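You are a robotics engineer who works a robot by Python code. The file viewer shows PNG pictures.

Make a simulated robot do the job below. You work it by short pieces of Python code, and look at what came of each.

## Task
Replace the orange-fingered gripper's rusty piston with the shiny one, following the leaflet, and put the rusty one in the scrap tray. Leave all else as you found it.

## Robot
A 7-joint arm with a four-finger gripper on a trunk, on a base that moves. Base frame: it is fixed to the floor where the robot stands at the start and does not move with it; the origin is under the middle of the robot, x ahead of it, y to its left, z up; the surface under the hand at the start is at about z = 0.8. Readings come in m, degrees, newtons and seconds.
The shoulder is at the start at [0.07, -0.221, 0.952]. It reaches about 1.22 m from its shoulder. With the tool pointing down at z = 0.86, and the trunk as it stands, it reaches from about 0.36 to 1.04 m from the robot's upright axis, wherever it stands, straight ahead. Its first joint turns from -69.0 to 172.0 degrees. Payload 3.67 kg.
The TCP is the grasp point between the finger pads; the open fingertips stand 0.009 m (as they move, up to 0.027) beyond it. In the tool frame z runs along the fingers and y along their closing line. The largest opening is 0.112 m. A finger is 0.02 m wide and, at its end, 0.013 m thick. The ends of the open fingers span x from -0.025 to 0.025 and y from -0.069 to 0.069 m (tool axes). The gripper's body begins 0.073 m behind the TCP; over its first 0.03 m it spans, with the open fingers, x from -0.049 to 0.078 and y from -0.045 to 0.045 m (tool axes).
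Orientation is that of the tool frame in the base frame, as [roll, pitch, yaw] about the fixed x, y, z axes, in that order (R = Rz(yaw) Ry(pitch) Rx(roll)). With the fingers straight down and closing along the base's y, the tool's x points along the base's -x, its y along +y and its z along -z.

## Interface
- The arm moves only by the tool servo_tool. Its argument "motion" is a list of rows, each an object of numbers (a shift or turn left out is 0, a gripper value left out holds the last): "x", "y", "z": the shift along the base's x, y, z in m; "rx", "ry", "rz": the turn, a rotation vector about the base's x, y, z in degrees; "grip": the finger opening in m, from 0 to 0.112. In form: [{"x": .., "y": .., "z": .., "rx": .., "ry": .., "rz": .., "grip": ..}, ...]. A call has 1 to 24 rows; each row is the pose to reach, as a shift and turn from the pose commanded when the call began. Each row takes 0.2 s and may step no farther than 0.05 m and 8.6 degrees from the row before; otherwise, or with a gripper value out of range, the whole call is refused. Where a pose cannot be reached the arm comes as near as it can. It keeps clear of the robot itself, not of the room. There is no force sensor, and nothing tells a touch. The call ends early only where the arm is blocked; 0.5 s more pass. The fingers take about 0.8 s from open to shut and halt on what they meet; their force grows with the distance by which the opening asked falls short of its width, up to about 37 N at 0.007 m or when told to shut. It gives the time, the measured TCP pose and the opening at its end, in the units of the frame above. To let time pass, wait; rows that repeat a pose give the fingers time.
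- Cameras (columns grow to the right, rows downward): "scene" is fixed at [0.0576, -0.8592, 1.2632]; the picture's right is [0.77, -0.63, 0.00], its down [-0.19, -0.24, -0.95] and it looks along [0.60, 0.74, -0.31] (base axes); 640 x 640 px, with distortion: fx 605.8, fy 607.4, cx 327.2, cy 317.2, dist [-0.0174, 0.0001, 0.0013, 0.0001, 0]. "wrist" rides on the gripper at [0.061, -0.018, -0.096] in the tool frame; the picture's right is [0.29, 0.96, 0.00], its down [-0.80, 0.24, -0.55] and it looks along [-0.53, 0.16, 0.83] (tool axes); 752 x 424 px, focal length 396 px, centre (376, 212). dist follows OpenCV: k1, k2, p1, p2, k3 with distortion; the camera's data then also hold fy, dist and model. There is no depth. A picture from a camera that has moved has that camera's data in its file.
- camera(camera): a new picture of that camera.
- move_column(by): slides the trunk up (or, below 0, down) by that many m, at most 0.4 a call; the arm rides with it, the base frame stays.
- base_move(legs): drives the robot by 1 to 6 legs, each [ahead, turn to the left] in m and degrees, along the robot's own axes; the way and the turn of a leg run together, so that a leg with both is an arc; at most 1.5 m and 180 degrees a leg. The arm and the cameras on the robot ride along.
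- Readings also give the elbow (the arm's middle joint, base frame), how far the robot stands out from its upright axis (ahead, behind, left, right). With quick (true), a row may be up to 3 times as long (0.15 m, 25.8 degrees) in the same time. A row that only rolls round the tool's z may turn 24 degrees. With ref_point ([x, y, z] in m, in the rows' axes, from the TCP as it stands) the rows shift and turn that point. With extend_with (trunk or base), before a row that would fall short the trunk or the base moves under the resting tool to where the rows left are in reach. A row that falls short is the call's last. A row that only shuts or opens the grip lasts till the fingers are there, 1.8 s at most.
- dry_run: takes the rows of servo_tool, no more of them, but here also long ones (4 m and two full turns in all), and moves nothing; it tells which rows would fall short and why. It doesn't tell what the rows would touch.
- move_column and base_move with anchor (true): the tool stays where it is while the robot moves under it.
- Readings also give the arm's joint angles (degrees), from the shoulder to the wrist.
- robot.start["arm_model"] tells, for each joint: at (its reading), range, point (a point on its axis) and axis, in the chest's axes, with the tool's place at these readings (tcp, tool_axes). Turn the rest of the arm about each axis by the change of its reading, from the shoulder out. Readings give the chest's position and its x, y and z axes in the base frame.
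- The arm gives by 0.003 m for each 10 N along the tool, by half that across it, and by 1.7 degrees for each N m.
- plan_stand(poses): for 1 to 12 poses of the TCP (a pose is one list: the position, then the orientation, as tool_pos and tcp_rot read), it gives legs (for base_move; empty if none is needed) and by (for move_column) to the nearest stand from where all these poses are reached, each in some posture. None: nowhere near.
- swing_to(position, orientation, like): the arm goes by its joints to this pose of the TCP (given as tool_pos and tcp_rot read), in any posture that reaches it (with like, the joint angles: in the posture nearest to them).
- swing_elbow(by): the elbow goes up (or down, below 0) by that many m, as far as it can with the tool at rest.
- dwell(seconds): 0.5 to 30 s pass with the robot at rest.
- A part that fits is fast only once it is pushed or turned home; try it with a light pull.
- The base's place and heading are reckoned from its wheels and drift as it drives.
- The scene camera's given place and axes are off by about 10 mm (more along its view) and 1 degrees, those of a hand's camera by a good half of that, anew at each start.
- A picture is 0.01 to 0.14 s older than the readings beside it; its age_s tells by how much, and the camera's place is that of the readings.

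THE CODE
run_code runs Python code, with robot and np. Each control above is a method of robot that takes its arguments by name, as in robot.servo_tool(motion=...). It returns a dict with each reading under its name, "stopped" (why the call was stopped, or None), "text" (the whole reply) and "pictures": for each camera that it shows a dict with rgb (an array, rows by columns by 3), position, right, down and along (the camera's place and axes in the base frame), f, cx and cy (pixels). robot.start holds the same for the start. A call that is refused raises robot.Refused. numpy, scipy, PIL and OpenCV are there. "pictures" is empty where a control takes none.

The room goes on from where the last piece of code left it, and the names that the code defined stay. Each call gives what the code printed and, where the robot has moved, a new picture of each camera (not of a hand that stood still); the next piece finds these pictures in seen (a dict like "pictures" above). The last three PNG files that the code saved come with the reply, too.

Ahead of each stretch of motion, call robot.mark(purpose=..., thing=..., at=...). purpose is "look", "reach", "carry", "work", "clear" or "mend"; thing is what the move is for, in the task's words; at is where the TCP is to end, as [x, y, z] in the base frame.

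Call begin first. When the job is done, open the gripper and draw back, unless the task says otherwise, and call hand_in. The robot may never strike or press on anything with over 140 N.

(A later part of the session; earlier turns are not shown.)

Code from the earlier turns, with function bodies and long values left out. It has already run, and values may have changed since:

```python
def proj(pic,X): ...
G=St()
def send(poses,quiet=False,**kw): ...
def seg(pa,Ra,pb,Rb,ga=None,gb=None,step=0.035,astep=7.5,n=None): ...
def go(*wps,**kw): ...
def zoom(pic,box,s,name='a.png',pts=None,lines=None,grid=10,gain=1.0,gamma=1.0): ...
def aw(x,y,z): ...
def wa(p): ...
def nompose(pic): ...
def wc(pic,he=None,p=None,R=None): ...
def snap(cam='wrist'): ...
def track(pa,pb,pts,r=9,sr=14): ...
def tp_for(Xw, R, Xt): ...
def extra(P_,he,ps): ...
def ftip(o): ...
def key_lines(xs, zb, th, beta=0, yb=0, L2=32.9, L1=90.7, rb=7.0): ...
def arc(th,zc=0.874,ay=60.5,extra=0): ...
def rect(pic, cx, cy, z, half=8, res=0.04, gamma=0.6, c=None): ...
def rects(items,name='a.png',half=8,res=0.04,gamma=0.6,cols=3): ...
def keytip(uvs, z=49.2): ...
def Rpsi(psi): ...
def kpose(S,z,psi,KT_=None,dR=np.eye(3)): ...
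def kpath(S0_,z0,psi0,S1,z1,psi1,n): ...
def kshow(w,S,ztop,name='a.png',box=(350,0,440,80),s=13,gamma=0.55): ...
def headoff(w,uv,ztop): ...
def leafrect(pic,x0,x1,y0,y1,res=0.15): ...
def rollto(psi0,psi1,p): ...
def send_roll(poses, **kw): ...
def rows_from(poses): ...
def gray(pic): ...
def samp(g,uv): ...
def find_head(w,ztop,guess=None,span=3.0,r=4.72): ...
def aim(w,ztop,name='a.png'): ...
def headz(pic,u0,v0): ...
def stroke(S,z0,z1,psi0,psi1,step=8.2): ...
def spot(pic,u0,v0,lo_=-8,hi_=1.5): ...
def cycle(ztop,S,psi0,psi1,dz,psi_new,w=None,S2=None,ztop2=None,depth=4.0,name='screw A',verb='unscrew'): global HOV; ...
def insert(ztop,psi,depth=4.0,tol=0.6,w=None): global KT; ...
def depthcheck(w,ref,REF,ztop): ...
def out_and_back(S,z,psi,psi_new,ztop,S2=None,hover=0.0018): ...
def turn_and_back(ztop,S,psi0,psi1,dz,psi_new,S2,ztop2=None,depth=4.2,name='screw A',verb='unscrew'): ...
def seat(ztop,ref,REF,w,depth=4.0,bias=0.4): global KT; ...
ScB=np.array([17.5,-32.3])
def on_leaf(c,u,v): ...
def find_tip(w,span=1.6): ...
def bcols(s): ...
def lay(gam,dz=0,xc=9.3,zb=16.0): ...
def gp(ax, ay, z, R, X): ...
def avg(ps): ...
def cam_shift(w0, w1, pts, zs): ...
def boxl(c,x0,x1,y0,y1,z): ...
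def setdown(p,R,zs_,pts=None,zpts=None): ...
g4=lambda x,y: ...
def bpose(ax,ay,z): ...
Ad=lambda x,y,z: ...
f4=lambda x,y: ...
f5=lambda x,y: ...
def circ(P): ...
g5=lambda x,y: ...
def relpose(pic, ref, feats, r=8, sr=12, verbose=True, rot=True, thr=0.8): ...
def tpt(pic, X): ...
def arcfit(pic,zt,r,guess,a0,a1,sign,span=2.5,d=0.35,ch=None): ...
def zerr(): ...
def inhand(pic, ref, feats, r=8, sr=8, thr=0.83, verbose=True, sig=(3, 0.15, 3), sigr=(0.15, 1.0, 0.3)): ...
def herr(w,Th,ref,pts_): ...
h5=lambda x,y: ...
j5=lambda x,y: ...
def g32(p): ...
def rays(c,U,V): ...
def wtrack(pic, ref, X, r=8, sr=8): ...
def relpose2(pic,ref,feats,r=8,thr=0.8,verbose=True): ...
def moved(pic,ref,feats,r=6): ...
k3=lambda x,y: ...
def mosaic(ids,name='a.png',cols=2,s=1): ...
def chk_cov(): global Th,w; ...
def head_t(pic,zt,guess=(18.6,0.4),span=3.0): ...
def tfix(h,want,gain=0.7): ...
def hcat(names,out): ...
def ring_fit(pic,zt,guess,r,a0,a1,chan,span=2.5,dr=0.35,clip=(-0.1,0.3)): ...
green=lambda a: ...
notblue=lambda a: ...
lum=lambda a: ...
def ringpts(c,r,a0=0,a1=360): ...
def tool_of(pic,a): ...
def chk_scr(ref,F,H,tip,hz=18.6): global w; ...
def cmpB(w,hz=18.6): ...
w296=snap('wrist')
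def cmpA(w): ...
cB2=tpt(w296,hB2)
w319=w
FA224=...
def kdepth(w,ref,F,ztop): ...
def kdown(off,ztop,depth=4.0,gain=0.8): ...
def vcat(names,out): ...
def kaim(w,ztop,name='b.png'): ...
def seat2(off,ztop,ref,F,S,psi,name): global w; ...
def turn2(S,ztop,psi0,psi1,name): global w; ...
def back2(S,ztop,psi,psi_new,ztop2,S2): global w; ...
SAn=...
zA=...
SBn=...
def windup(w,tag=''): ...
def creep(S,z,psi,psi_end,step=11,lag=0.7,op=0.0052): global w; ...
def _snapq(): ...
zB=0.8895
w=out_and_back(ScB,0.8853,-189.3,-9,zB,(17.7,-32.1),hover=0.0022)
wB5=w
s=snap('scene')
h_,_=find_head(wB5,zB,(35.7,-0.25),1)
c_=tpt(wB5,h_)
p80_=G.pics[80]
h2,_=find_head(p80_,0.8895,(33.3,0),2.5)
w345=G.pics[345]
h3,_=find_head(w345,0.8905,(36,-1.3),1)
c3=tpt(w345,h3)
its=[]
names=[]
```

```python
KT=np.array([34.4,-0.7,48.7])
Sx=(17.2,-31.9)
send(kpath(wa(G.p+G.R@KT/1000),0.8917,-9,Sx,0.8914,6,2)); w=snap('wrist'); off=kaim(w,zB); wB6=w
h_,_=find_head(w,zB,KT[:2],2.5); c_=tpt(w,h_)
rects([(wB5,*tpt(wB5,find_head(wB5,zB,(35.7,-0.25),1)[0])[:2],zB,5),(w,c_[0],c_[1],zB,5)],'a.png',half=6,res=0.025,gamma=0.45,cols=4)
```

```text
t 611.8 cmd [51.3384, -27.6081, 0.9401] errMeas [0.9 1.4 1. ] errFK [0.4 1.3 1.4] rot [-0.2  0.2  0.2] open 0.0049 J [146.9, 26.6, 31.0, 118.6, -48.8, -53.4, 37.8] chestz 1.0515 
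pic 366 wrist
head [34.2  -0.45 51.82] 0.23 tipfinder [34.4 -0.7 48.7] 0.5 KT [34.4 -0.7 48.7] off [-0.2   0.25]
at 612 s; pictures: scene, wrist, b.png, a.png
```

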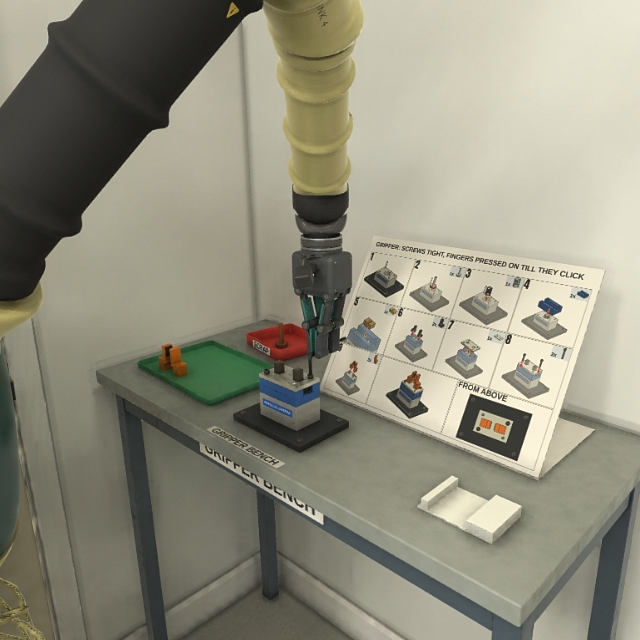

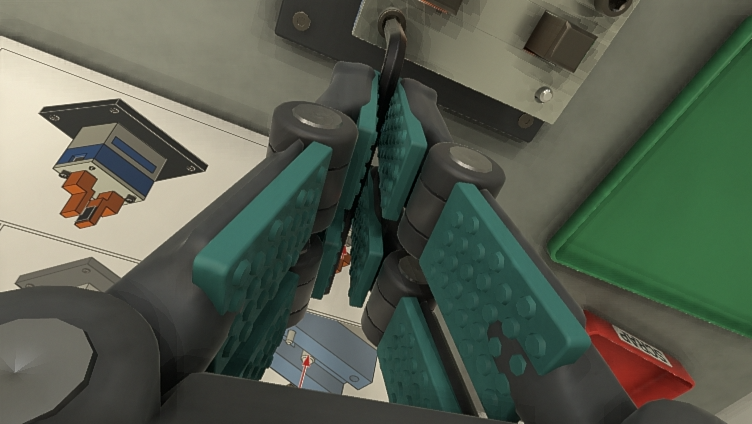

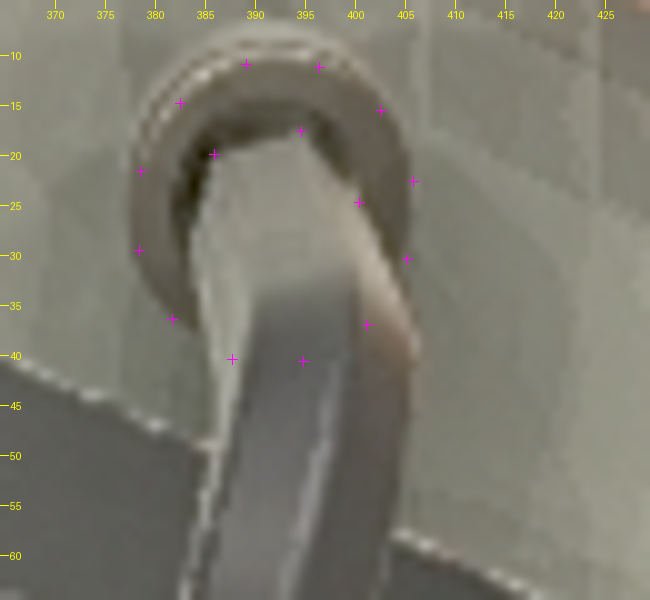

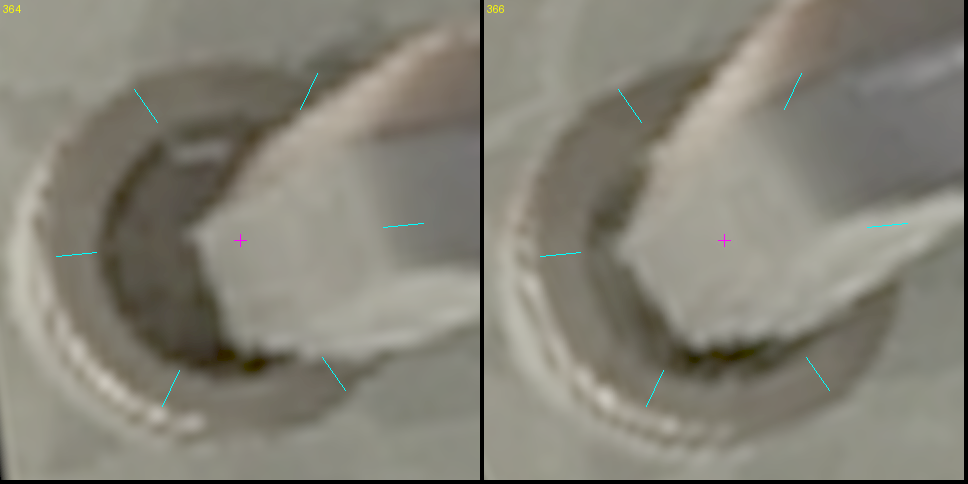

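```python
FB6=[((301,20),0.812),((544,95),0.886),((526,121),0.812),((555,250),0.812),((41,112),0.83),((118,100),0.818),((205,168),0.818),((54,115),0.83),((352,33),0.884),((552,122),0.884),((277,33),0.812)]
d=seat2((0.1,0.1),zB,wB6,FB6,Sx,6,'screw'); zoom(w,(374,5,412,45),12,'t0.png',gamma=0.5,grid=5); windup(w)
names=['t0.png']; psi_=6; Sc=wa(G.p+G.R@KT/1000)[:2]
robot.mark(purpose='work',thing='screw: tighten with the hex key',at=kpose(ScB,zB-0.004,-30)[0].tolist())
for pn in (0,-6,-12):
    send(kpath(Sc,zB-0.004,psi_,Sc,zB-0.004,pn,2),quiet=True); psi_=pn; w=_snapq(); y,o=windup(w,f'psi {pn}'); kdepth(w,wB6,FB6,zB)
    zoom(w,(374,5,412,45),12,f't{len(names)}.png',gamma=0.5,grid=5); names.append(f't{len(names)}.png')
    if y>1.0 or o>0.0053: break
hcat(names,'a.png')
```

```text
t 612.8 cmd [51.2505, -27.5369, 0.9342] errMeas [0.1 0.5 4.9] errFK [ 0.9 -0.   5.9] rot [-0.2  0.6  0.1] open 0.0049 J [146.7, 26.6, 30.9, 118.4, -48.6, -53.6, 37.6] chestz 1.0516 
pic 367 wrist
rel2 367 to 366 dA [-0.35 -0.09 -1.03] drot [ 0.13  0.25 -0.01] match [0.88 0.96 0.96 0.95 0.99 0.99 0.99 0.92 0.96 0.99 0.99] res [0.  0.  0.1 0.  0.  0.1 0.  0.1 0.2 0.  0.1]
tip [ 17.074  -30.734    0.8919] depth -2.39 zerr [4.9 5.9]
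 yaw lag 0.1 0.08 dp tool [-0.5  0.2 -5.4] open 0.0049 key px [[-0.2, -2.0], [6.0, 2.9], [0.1, -3.2], [0.0, -2.6]] [0.95 0.25 0.93 0.83]
psi 0 yaw lag 0.3 0.22 dp tool [-0.2  0.6 -3.1] open 0.0049 key px [[-0.2, -2.2], [6.0, 6.0], [0.1, -3.2], [-0.1, -1.8]] [0.94 0.45 0.92 0.87]
rel2 368 to 366 dA [-0.08 -3.5  -3.39] drot [ 0.22  0.06 -5.8 ] match [0.87 0.95 0.93 0.94 0.99 0.98 0.84 0.97 0.97 0.99 0.98] res [0.1 0.1 1.6 0.2 0.1 0.3 0.8 0.2 0.3 0.1 0.3]
tip [ 17.2302 -30.5864   0.8894] depth 0.08 zerr [2.8 3.4]
psi -6 yaw lag 0.3 0.37 dp tool [ 0.3  0.7 -3.5] open 0.0049 key px [[-0.5, -1.8], [6.0, 6.0], [0.9, -4.8], [-0.1, -1.9]] [0.91 0.64 0.73 0.87]
rel2 369 to 366 dA [-0.05 -6.84 -3.31] drot [  0.06   0.11 -11.62] match [0.73 0.95 0.83 0.95 0.99 0.98 0.4  0.97 0.96 0.98 0.98] res [0.  3.1 0.  0.1 0.3 0.2 0.1 0.1 0.2]
tip [ 17.2895 -30.5296   0.8895] depth -0.04 zerr [3.5 3.5]
psi -12 yaw lag 1.0 0.93 dp tool [ 0.1  0.5 -2.7] open 0.0052 key px [[-0.6, -1.7], [5.2, 6.0], [-4.9, -5.1], [-0.1, -3.1]] [0.9  0.81 0.7  0.84]
rel2 370 to 366 dA [ -0.52 -10.66  -3.52] drot [  0.31   0.   -17.08] match [ 0.76  0.95  0.49  0.95  0.99  0.97 -0.08  0.97  0.94  0.97  0.97] res [0.3 0.1 0.1 0.2 0.2 0.2 0.2 0.3]
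tip [ 17.3344 -30.8873   0.8893] depth 0.23 zerr [2.6 2.7]
at 615 s; pictures: scene, wrist, a.png
```

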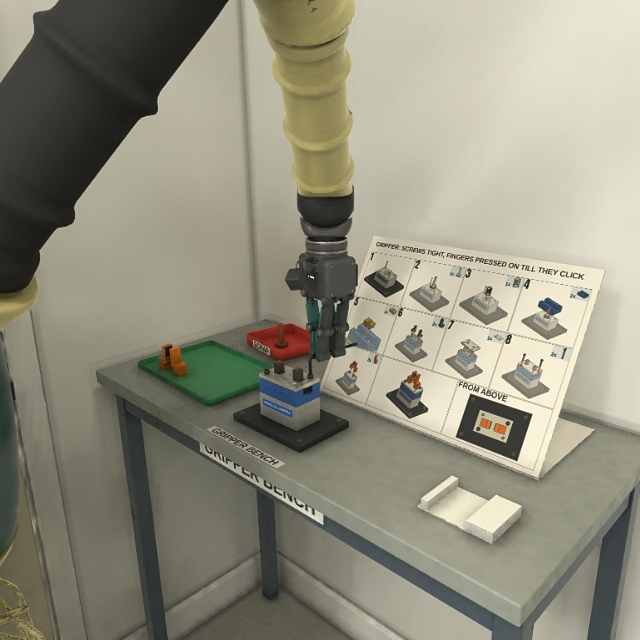

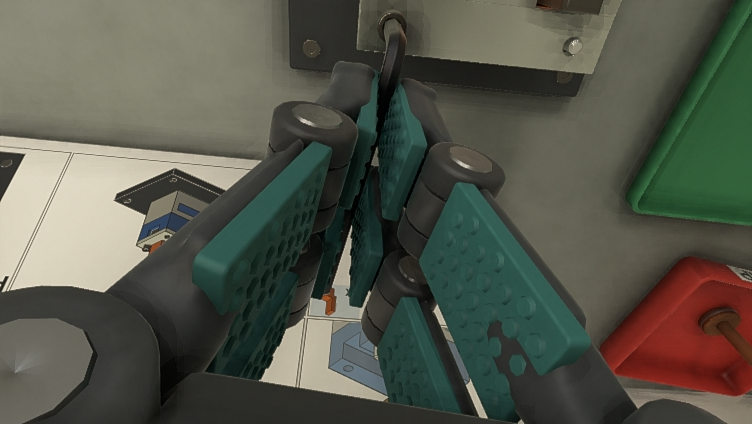

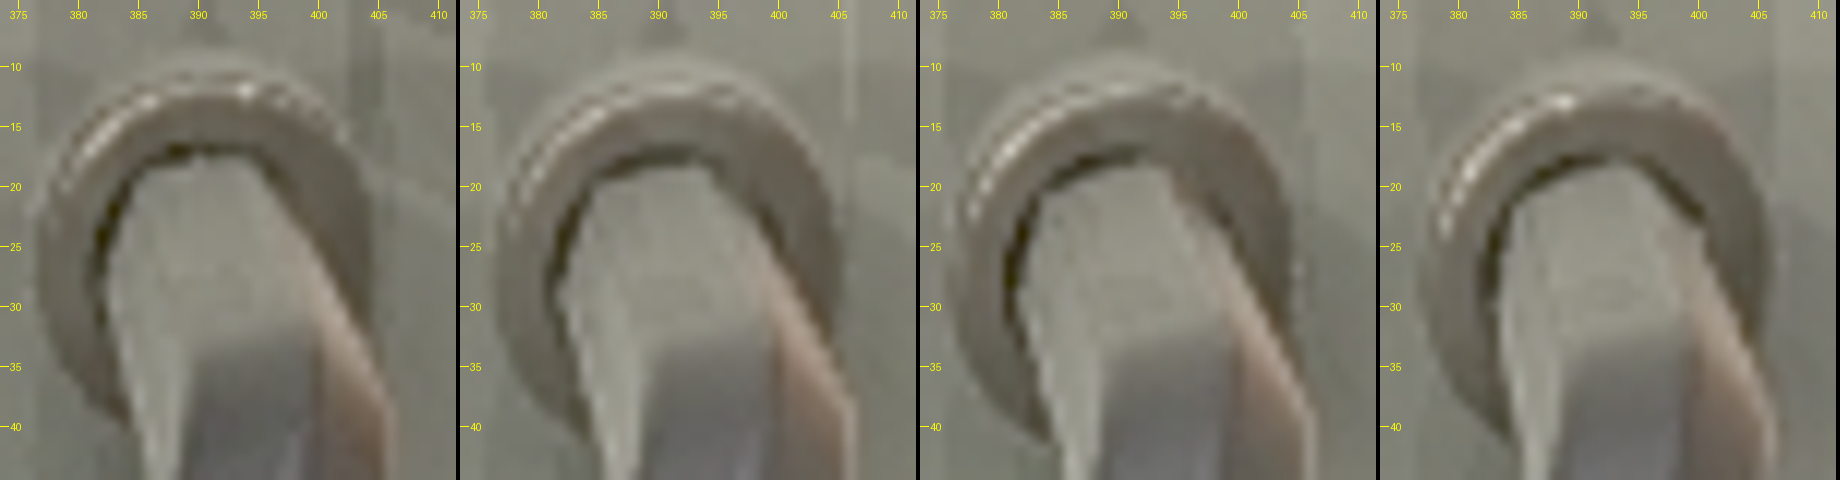

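```python
KT=np.array([34.4,-0.6,51.6])
Sc=wa(G.p+G.R@KT/1000); print(Sc)
zt_=0.8895-0.0042
names=[]
for pn in (-15,-18,-21,-24):
    send(kpath(Sc[:2],zt_,psi_,Sc[:2],zt_,pn,1),quiet=True); psi_=pn; w=_snapq(); y,o=windup(w,f'psi {pn}'); kdepth(w,wB6,FB6,zB)
    zoom(w,(374,5,412,45),12,f't{len(names)}.png',gamma=0.5,grid=5); names.append(f't{len(names)}.png')
    if y>1.8 or o>0.006: break
hcat(names,'a.png'); zoom(w,(300,0,440,320),3,'b.png',gamma=0.55,grid=20)
```

```text
[ 17.1329 -31.731    0.8826]
psi -15 yaw lag 0.9 0.87 dp tool [-0.5  0.2 -0.4] open 0.0052 key px [[-0.1, -2.5], [5.2, 6.0], [0.9, -4.0], [-0.0, -3.1]] [0.91 0.86 0.91 0.83]
rel2 371 to 366 dA [ -0.74 -12.82  -3.62] drot [  0.28   0.2  -20.19] match [ 0.77  0.94  0.43  0.96  0.99  0.98 -0.34  0.97  0.92  0.96  0.97] res [0.4 0.1 0.1 0.1 0.2 0.3 0.1 0.2]
tip [ 17.3229 -31.0804   0.8864] depth 3.1 zerr [-0.5  1.3]
psi -18 yaw lag 0.9 0.96 dp tool [-0.5  0.9 -0.5] open 0.0052 key px [[-0.1, -2.7], [6.0, 2.4], [1.0, -4.0], [-0.0, -3.1]] [0.92 0.88 0.91 0.83]
rel2 372 to 366 dA [ -1.37 -14.68  -3.57] drot [  0.57   0.06 -23.14] match [ 0.74  0.94  0.06  0.96  0.99  0.96 -0.09  0.96  0.93  0.96  0.97] res [0.3 0.  0.1 0.2 0.2 0.1 0.2 0.3]
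tip [ 17.3088 -30.9783   0.8864] depth 3.12 zerr [0.1 0.9]
psi -21 yaw lag 0.7 0.69 dp tool [ 0.1  0.7 -0.6] open 0.0052 key px [[-0.2, -3.0], [5.0, 6.0], [1.1, -3.9], [-0.0, -3.0]] [0.92 0.92 0.91 0.83]
rel2 373 to 366 dA [ -1.96 -16.29  -3.64] drot [  0.3   -0.03 -26.36] match [0.81 0.94 0.04 0.97 0.98 0.95 0.17 0.92 0.9  0.96 0.97] res [0.1 0.3 0.1 0.1 0.2 0.3 0.3 0.  0.3]
tip [ 17.3365 -30.9901   0.8862] depth 3.25 zerr [0.4 0.8]
psi -24 yaw lag 1.0 0.92 dp tool [-0.1  0.3 -0.3] open 0.0052 key px [[-0.1, -3.0], [5.0, 6.0], [1.1, -3.9], [-0.0, -3.1]] [0.93 0.93 0.91 0.83]
rel2 374 to 366 dA [ -2.51 -17.49  -3.19] drot [  0.12  -0.03 -29.12] match [0.72 0.81 0.06 0.93 0.42 0.7  0.   0.55 0.78 0.96 0.97] res [0.3 0.1 1.  0. ]
tip [ 17.3381 -30.7813   0.8867] depth 2.82 zerr [-0.3  0.8]
at 617 s; pictures: scene, wrist, a.png, b.png
```

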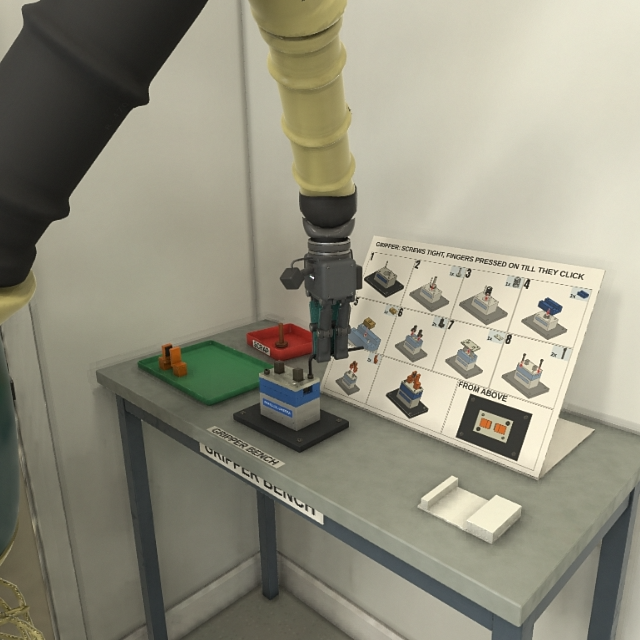

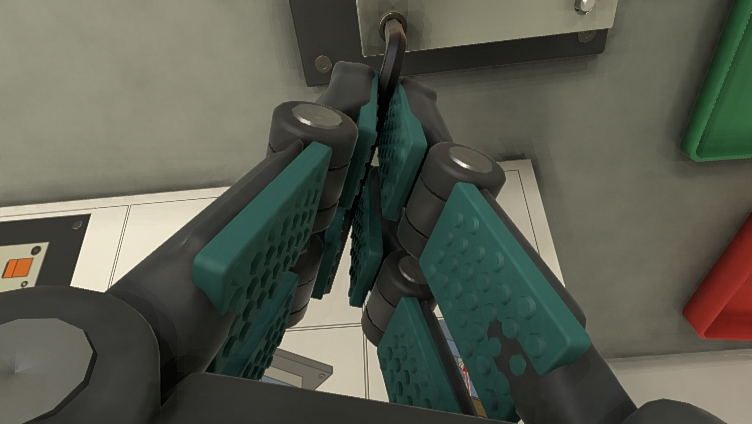

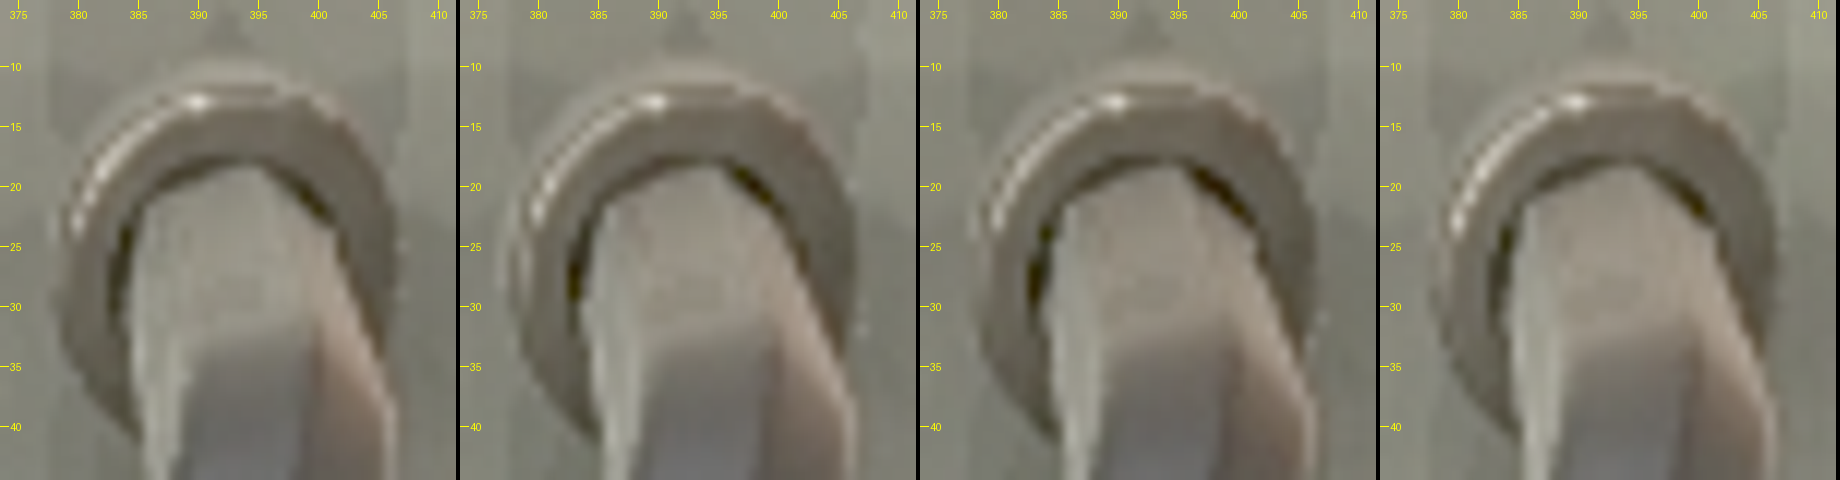

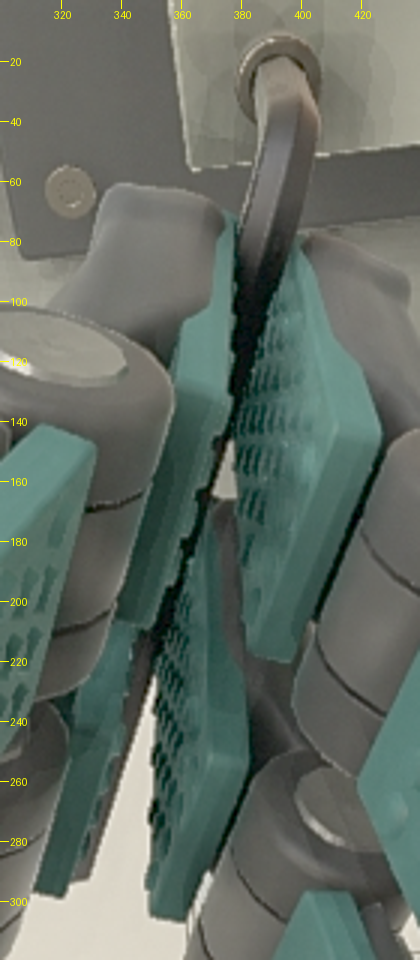

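```python
names=[]
for pn in (-28,-32,-36,-40):
    send(kpath(Sc[:2],zt_,psi_,Sc[:2],zt_,pn,1),quiet=True); psi_=pn; w=_snapq(); y,o=windup(w,f'psi {pn}')
    zoom(w,(374,5,412,45),12,f't{len(names)}.png',gamma=0.5,grid=5); names.append(f't{len(names)}.png')
    if y>1.8 or o>0.006 or y<0.3: break
hcat(names,'a.png')
```

```text
psi -28 yaw lag 0.9 0.93 dp tool [-0.1 -0.1 -0.4] open 0.0052 key px [[-0.1, -2.8], [6.0, 2.2], [1.1, -3.9], [-0.0, -3.1]] [0.93 0.94 0.91 0.82]
psi -32 yaw lag 0.9 0.9 dp tool [-0.   0.4 -0.4] open 0.0052 key px [[-0.1, -3.0], [6.0, 1.8], [1.2, -3.8], [-0.0, -3.1]] [0.93 0.95 0.9  0.82]
psi -36 yaw lag 1.1 1.16 dp tool [0.1 0.3 0.1] open 0.0052 key px [[-0.2, -2.8], [6.0, 1.5], [1.2, -3.7], [-0.0, -3.2]] [0.92 0.96 0.9  0.82]
psi -40 yaw lag 1.0 0.98 dp tool [-0.4  0.2 -0.1] open 0.0052 key px [[-0.4, -2.8], [6.0, 1.4], [1.1, -4.1], [-0.0, -3.2]] [0.91 0.96 0.72 0.82]
at 620 s; pictures: scene, wrist, a.png
```

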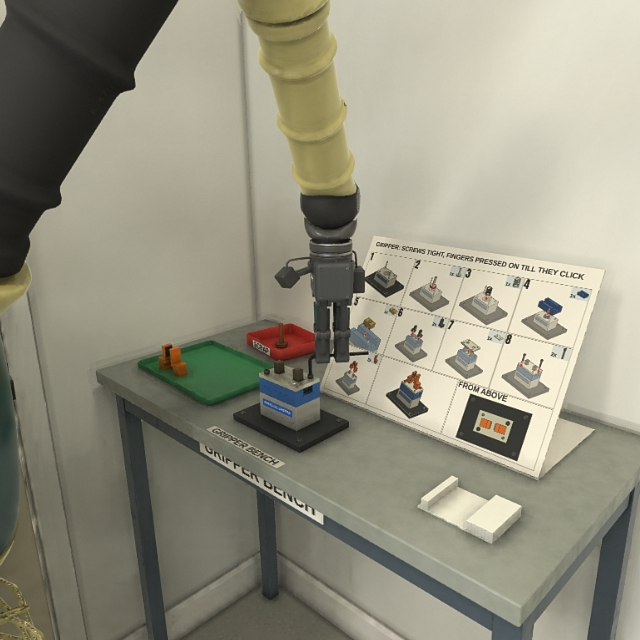

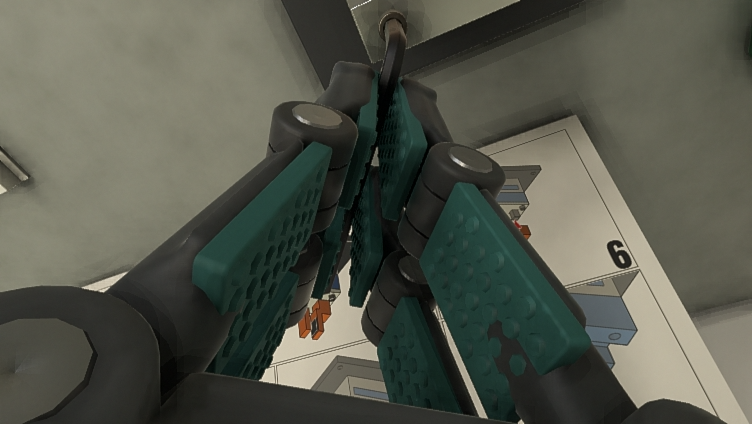

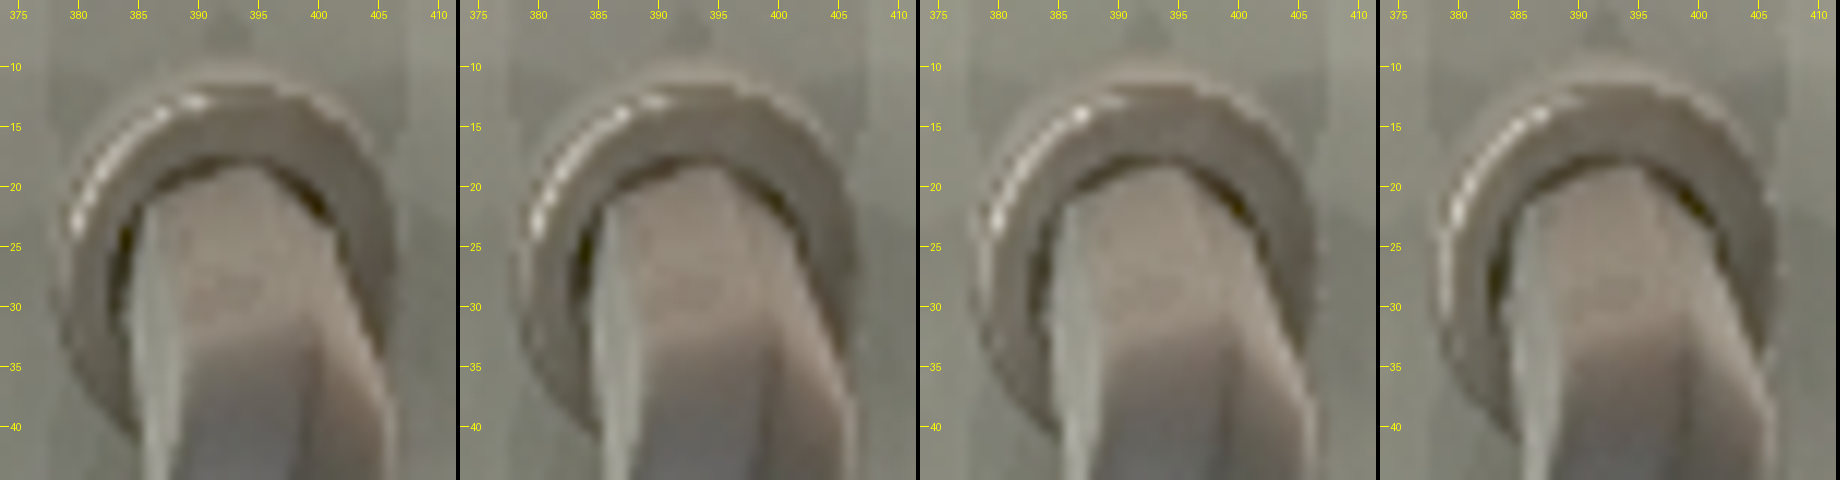

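```python
psi_=creep(Sc[:2],zt_,psi_,-112,step=8,lag=1.5,op=0.0057)
print(psi_); zoom(w,(300,0,440,320),3,'b.png',gamma=0.55,grid=20)
s=snap('scene'); zoom(s,(302,366,318,382),24,'t1.png',gamma=0.7,grid=5); zoom(G.pics[350],(302,366,318,382),24,'t2.png',gamma=0.7,grid=5); zoom(G.pics[79],(302,366,318,382),24,'t3.png',gamma=0.7,grid=5); hcat(['t1.png','t2.png','t3.png'],'c.png')
```

```text
psi -48 yaw lag 0.6 0.56 dp tool [0.4 0.5 0.1] open 0.0052 key px [[-0.7, -2.5], [6.0, 0.7], [1.5, -3.9], [0.1, -3.7]] [0.96 0.97 0.69 0.81]
psi -56 yaw lag 0.8 0.72 dp tool [-0.6  0.6 -0.7] open 0.0052 key px [[-0.8, -2.9], [6.0, 0.1], [-5.0, -6.0], [0.1, -3.6]] [0.97 0.97 0.68 0.81]
psi -64 yaw lag 1.0 0.94 dp tool [-0.2  1.  -0.4] open 0.0052 key px [[-0.8, -3.2], [6.0, 0.3], [1.9, -4.0], [0.1, -3.7]] [0.97 0.97 0.93 0.81]
psi -72 yaw lag 0.7 0.88 dp tool [ 0.6  0.5 -0.2] open 0.0057 key px [[-0.8, -3.3], [6.0, 0.1], [2.0, -4.1], [0.1, -4.0]] [0.97 0.97 0.93 0.81]
psi -80 yaw lag 1.2 1.13 dp tool [ 0.4  1.  -0.1] open 0.0057 key px [[-0.8, -3.5], [4.9, 3.7], [2.1, -4.0], [0.1, -3.8]] [0.98 0.96 0.94 0.82]
psi -88 yaw lag 1.3 1.26 dp tool [0.7 0.2 0.4] open 0.0057 key px [[-1.0, -3.3], [-1.9, -1.7], [2.4, -3.6], [0.2, -3.8]] [0.97 0.91 0.91 0.82]
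psi -96 yaw lag 1.6 1.55 dp tool [0.7 0.6 0.3] open 0.0057 key px [[-1.3, -3.9], [-2.1, -2.3], [2.6, -4.3], [0.1, -3.9]] [0.95 0.96 0.92 0.82]
-96
pic 386 scene
at 625 s; pictures: scene, wrist, b.png, c.png
```

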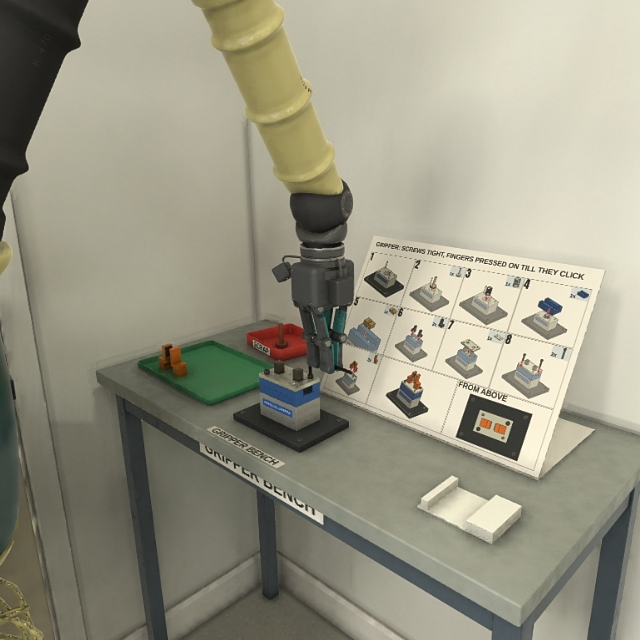

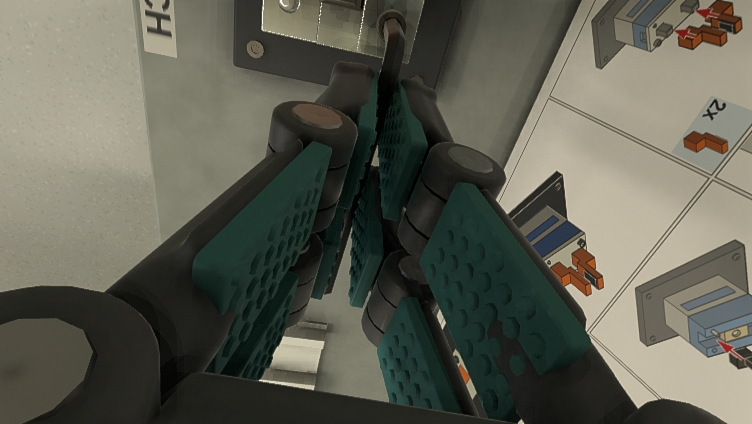

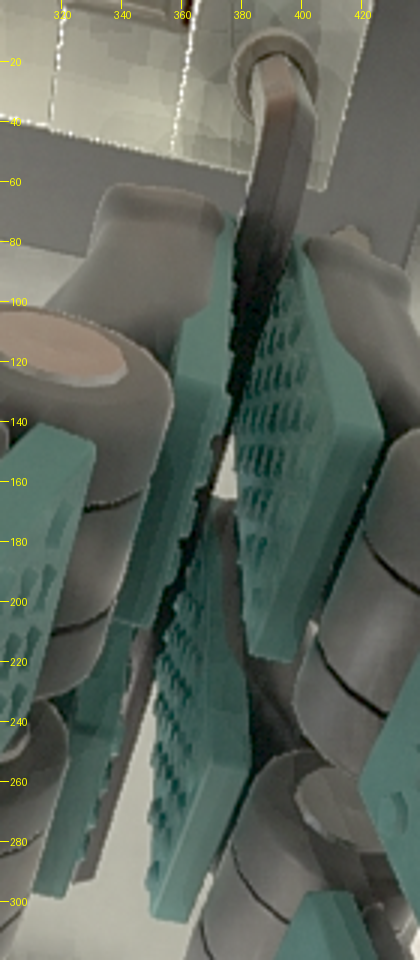

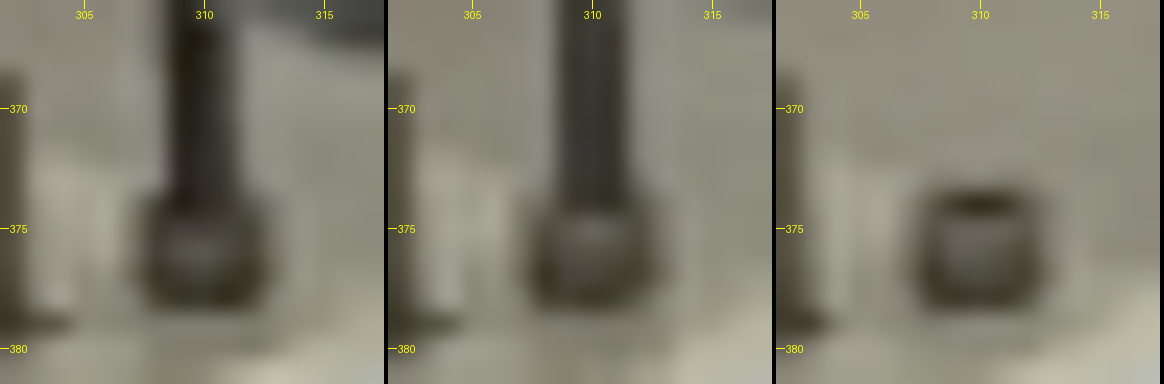

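```python
robot.mark(purpose='clear',thing='screw: slacken and lift out the hex key',at=kpose(Sc[:2],0.908,-88)[0].tolist())
for pn in (-92,-89,-86,-83):
    send(kpath(Sc[:2],zt_,psi_,Sc[:2],zt_,pn,1),quiet=True); psi_=pn; w=_snapq(); y,o=windup(w,f'psi {pn}')
    if y<0.2: break
zoom(w,(300,0,440,320),3,'b.png',gamma=0.55,grid=20)
```

```text
psi -92 yaw lag -0.7 -0.69 dp tool [ 0.3 -1.3  0.1] open 0.0047 key px [[0.3, -2.7], [-0.1, -4.1], [0.9, -4.8], [-0.0, -3.3]] [0.97 0.94 0.91 0.81]
at 626 s; pictures: scene, wrist, b.png
```

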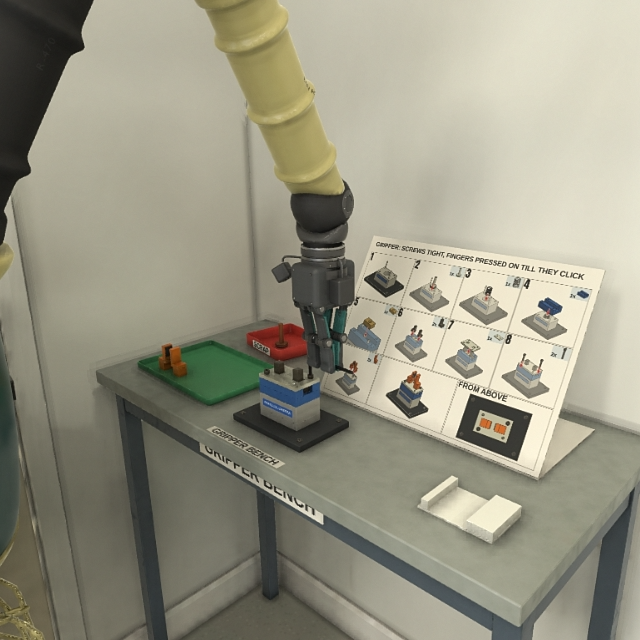

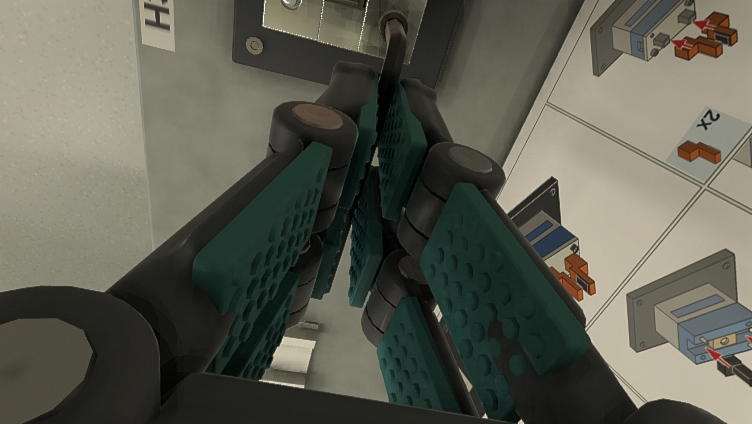

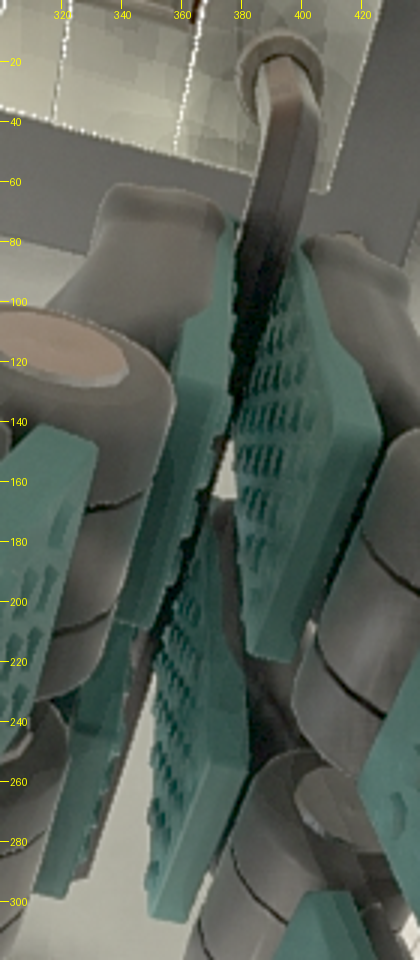

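```python
z_=zt_
for pn,dz_ in ((-89,0.002),(-86,0.001),(-83,0.001)):
    send(kpath(Sc[:2],z_,psi_,Sc[:2],z_+dz_,pn,1),quiet=True); psi_=pn; z_+=dz_; w=_snapq(); y,o=windup(w,f'psi {pn} z {z_:.4f}')
    if y>-0.25 or y<-1.6: break
zoom(w,(300,0,440,320),3,'b.png',gamma=0.55,grid=20)
```

```text
psi -89 z 0.8873 yaw lag -0.7 -0.72 dp tool [ 0.1 -0.4  0.8] open 0.0047 key px [[0.3, -2.3], [-0.1, -3.9], [0.2, -3.9], [-0.1, -3.3]] [0.97 0.94 0.92 0.82]
psi -86 z 0.8883 yaw lag -0.6 -0.59 dp tool [-1.   0.8 -0.6] open 0.0047 key px [[0.3, -2.7], [6.0, 3.9], [0.2, -3.9], [-0.1, -3.3]] [0.97 0.96 0.9  0.82]
psi -83 z 0.8893 yaw lag 0.0 -0.02 dp tool [0.4 0.6 0. ] open 0.0047 key px [[0.3, -2.5], [6.0, 4.3], [0.2, -3.9], [-0.1, -3.3]] [0.97 0.96 0.9  0.82]
at 628 s; pictures: scene, wrist, b.png
```

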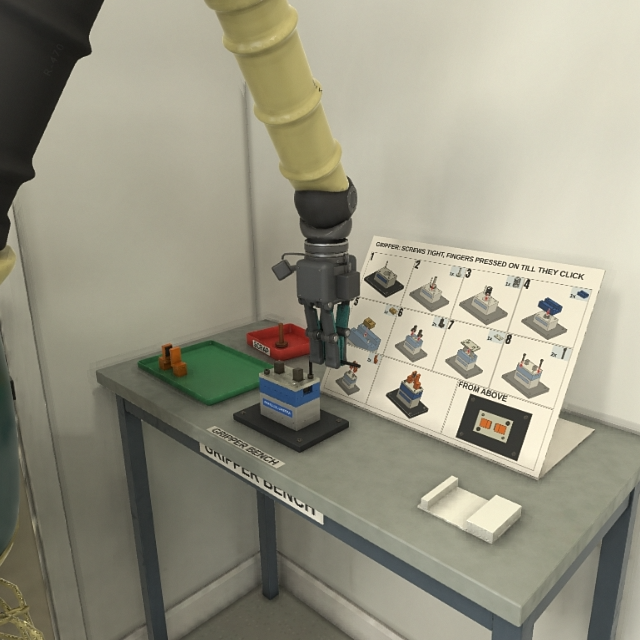

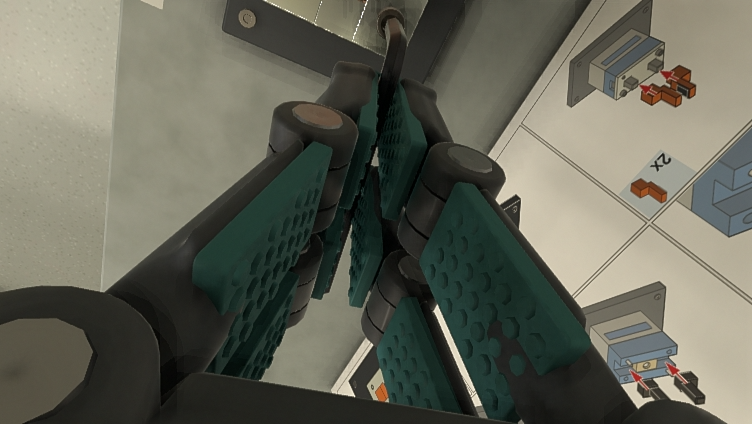

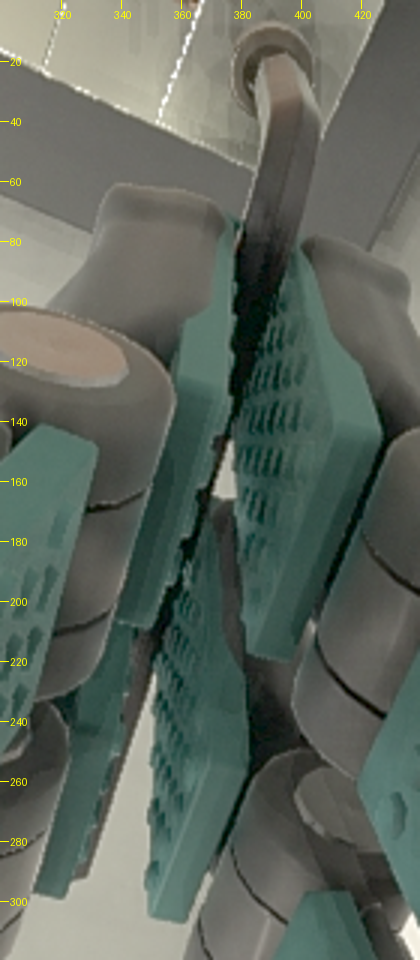

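```python
robot.mark(purpose='reach',thing='screw with the hex key',at=kpose(SAn,zA-0.004,224)[0].tolist())
KT=np.array([34.6,-0.2,51.8])
poses=kpath(Sc[:2],z_,psi_,Sc[:2],0.909,psi_,2)
p_up=poses[-1][0]
poses+=rollto(psi_,224,p_up)
poses+=seg(p_up,Rpsi(224),*kpose(SAn,0.908,224),step=0.02)
poses+=[(*kpose(SAn,zz,224),None) for zz in (0.9025,0.898,0.895,0.8935,0.893)]
print(len(poses)); send(poses); w=snap('wrist'); wA4=w; off=kaim(w,zA)
relpose2(w,w319,FA224)
s=snap('scene'); s_B=s; print(spot(s,310,374,-3,2),spot(G.pics[79],310,374,-3,2)); print(gray(s)[372:380,305:315].round().astype(int))
hh,ss=find_head(w,0.8895,tool_of(w,(17.8,-31.8,0.8895))[:2],2); cc=tpt(w,hh); print(cc)
its=[(w,cc[0],cc[1],0.8895)]
for i in (51,54,56):
    pc=G.pics[i]; hh,ss=find_head(pc,0.8895,tool_of(pc,(17.8,-31.8,0.8895))[:2],2.5); c2=tpt(pc,hh); its.append((pc,c2[0],c2[1],0.8895))
rects(its,'a.png',half=9,res=0.04,gamma=0.5,cols=4)
```

```text
26
 t 633.6 cmd [-42.0502, 8.021, 0.9448] errMeas [ 1.5 -1.6 -0.2] errFK [-0.6 -0.5 -0.8] rot [ 0.  -0.1 -0.2] open 0.0047 J [129.6, 45.0, 60.9, 130.9, -68.5, -73.6, -154.7] chestz 1.0536 
pic 391 wrist
head [35.75 -0.85 54.06] 0.25 tipfinder [34.4  -0.08 51.8 ] 0.5 KT [34.6 -0.2 51.8] off [ 1.15 -0.65]
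rel2 391 to 319 dA [-1.15 -1.19  1.39] drot [-0.04 -0.03 -0.1 ] match [0.99 0.99 0.99 0.99 0.99 0.58 1.   0.95 0.99 0.99 0.87 0.94 0.93 0.78] res [0.  0.  0.  0.  0.1 0.1 0.1 0.  0.1 0.1 0.1 0.1]
pic 392 scene
(np.float64(374.16), [107, 110, 97, 30, 61, 60]) (np.float64(374.12), [108, 110, 90, 26, 62, 56])
[[115 107 107 109 110 109 109 108 107 107]
 [130 126 118 101  95 104  86 104 110 109]
 [129 139 102  65  47  25  23  57  92 113]
 [130 142  90  52  62  61  60  56  90 115]
 [123 130  80  40  63  63  50  45  86 119]
 [106 111  76  30  42  45  36  36  80 123]
 [106 110  87  43  32  32  31  52  99 125]
 [103 105  99  92  91  92  92  94 108 125]]
[ 17.8156 -31.0243   0.8903]
at 634 s; pictures: scene, wrist, b.png, a.png
```

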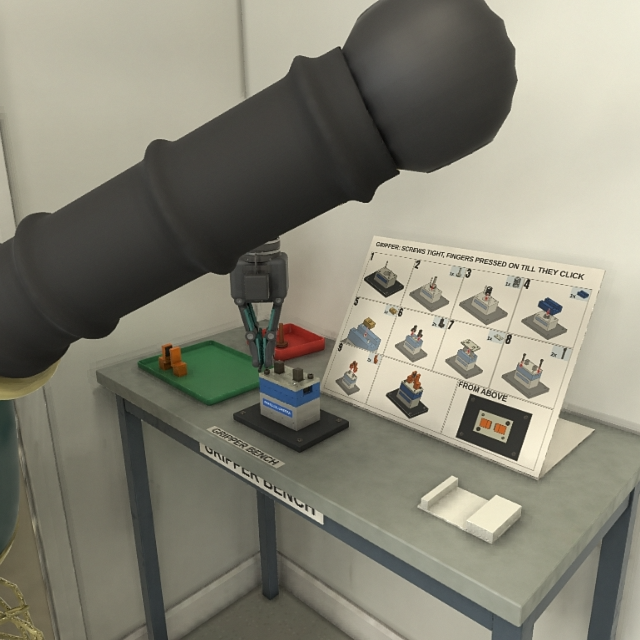

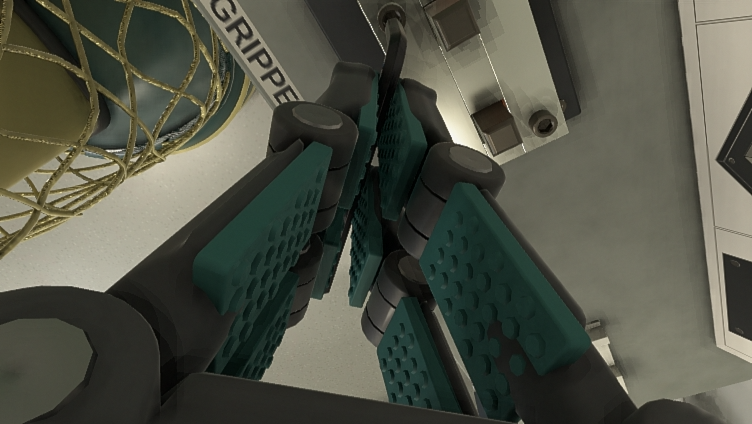

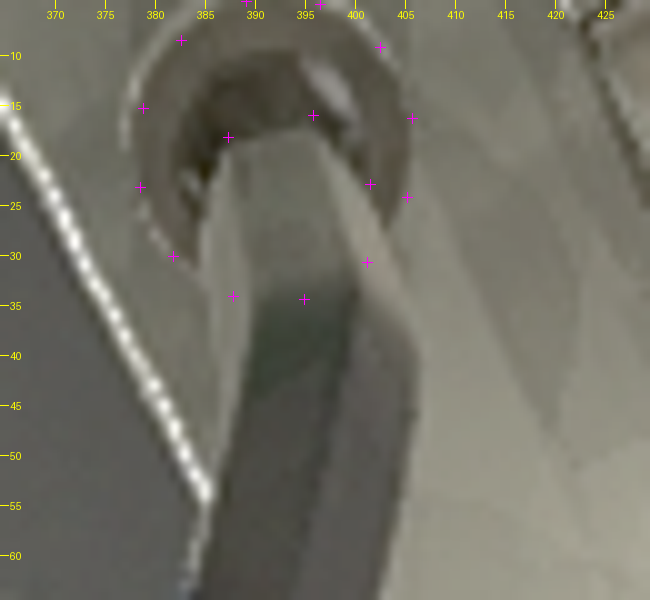

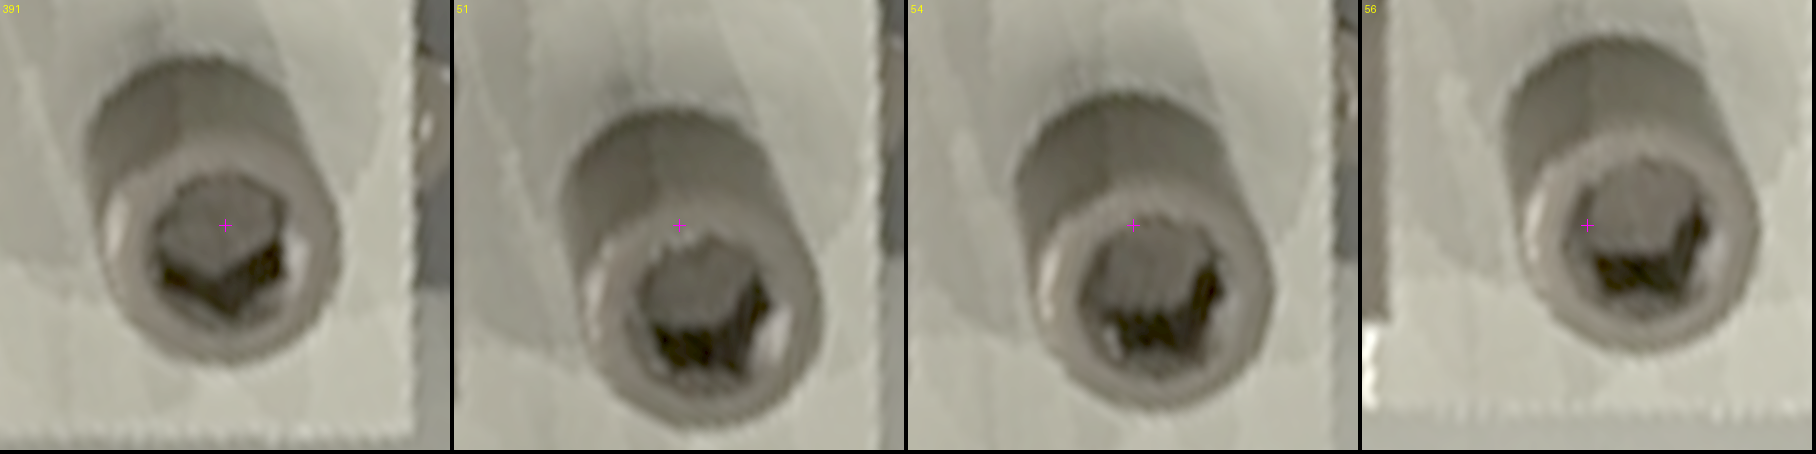

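```python
def head_h(pic,S,zc=0.884,r=4.85,verbose=False):
    c=wc(pic); p_,R_=(pic['bp'],pic['bR']) if 'bp' in pic else nompose(pic)
    cam=wa(p_+R_@np.array([55,-13,-93.8])/1000); H=(cam[2]-zc)*1000
    g=gray(pic); S=np.array(S,float); best=None
    def prof(S,off):
        d=S-cam[:2]; D=np.linalg.norm(d); u=d/D; n=np.array([-u[1],u[0]]); ts=np.arange(-10,16,0.05)
        X=np.array([aw(*(S+u*t+n*off),zc) for t in ts]); return ts,samp(g,proj(c,X)),D,u,n
    for it in range(2):
        ts,pr,D,u,n=prof(S,0)
        # centre sideways
        ss=np.arange(-9,9,0.05); X=np.array([aw(*(S+u*1.2+n*t),zc) for t in ss]); q=samp(g,proj(c,X)); dq=np.gradient(gaussian_filter1d(q,3))
        a=ss[ss<-2][np.argmin(dq[ss<-2])]; b=ss[ss>2][np.argmax(dq[ss>2])]; S=S+n*(a+b)/2
    Ls=[]
    for off in (-1.2,-0.6,0,0.6,1.2):
        ts,pr,D,u,n=prof(S,off); dp=np.gradient(gaussian_filter1d(pr,3))
        a=ts[ts<-1.5][np.argmin(dp[ts<-1.5])]; m=ts>5.5; b=ts[m][np.argmax(dp[m])]
        rr=np.sqrt(r*r-off*off); Dn=D+a+rr   # distance of axis from nadir
        k=(D+b)/(Dn+rr); Ls.append(H*(1-1/k))
    return np.round(np.median(Ls),2),np.round(np.std(Ls),2),round(D,1)
from scipy.ndimage import gaussian_filter1d
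for i in (51,54,56,57,58,59,63,64,65,69,70,391):
    pc=G.pics[i]
    if pc['rgb'].shape[0]!=424: continue
    try: print(i,head_h(pc,(17.9,-32.3)))
    except Exception as ex: print(i,ex)
```

```text
51 (np.float64(5.62), np.float64(0.31), np.float64(97.0))
54 (np.float64(5.42), np.float64(0.36), np.float64(96.4))
56 (np.float64(5.41), np.float64(0.3), np.float64(94.8))
57 (np.float64(5.58), np.float64(0.09), np.float64(94.3))
58 (np.float64(5.73), np.float64(0.4), np.float64(95.5))
59 (np.float64(5.46), np.float64(0.29), np.float64(95.5))
63 (np.float64(5.38), np.float64(0.27), np.float64(94.7))
64 (np.float64(5.38), np.float64(0.3), np.float64(94.8))
65 (np.float64(5.58), np.float64(0.08), np.float64(92.8))
69 (np.float64(5.45), np.float64(0.33), np.float64(93.7))
391 (np.float64(5.39), np.float64(0.31), np.float64(91.5))
at 634 s; pictures: none, as the robot has not moved
```

```python
KT=np.array([34.4,-0.2,51.8])
p_=G.p+G.R@np.array([1.3,-0.7,0])/1000*0.7; p_[2]-=0.0007
go(dict(p=p_,n=1)); w=snap('wrist'); off=kaim(w,zA)
if np.linalg.norm(off)<0.9:
    d=seat2(off*0.7,zA,w319,FA224,SAn,224,'screw'); zoom(w,(365,5,430,65),10,'a.png',gamma=0.55,grid=5); print(head_h(w,(17.9,-32.3)))
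```

```text
t 634.1 cmd [-41.736, 9.0056, 0.9441] errMeas [-0.9 -0.5  0.3] errFK [ 0.3 -0.  -0.8] rot [ 0.1 -0.2 -0.3] open 0.0047 J [129.5, 44.8, 60.9, 130.8, -68.6, -73.4, -154.5] chestz 1.0536 
pic 393 wrist
head [34.   -0.35 53.49] 0.26 tipfinder [34.4 -0.  51.8] 0.49 KT [34.4 -0.2 51.8] off [-0.4  -0.15]
 t 635.3 cmd [-41.9555, 8.9104, 0.9383] errMeas [ 0.4 -1.1  3.3] errFK [-0.4 -0.4  0.9] rot [ 0.3 -0.1 -0.3] open 0.0047 J [129.3, 44.9, 60.6, 131.0, -68.9, -73.0, -154.5] chestz 1.0536 
pic 394 wrist
rel2 394 to 319 dA [-0.58 -0.17 -3.37] drot [ 0.12 -0.03 -0.05] match [0.99 0.99 0.99 0.99 0.99 0.6  1.   0.87 1.   1.   0.91 0.91 0.94 0.95] res [0.1 0.  0.  0.  0.1 0.1 0.3 0.  0.1 0.1 0.2 0.2 0.3]
tip [-17.2162  32.1387   0.8889] depth 1.56 zerr [3.3 0.9]
(np.float64(5.41), np.float64(0.32), np.float64(92.1))
at 635 s; pictures: scene, wrist, b.png, a.png
```

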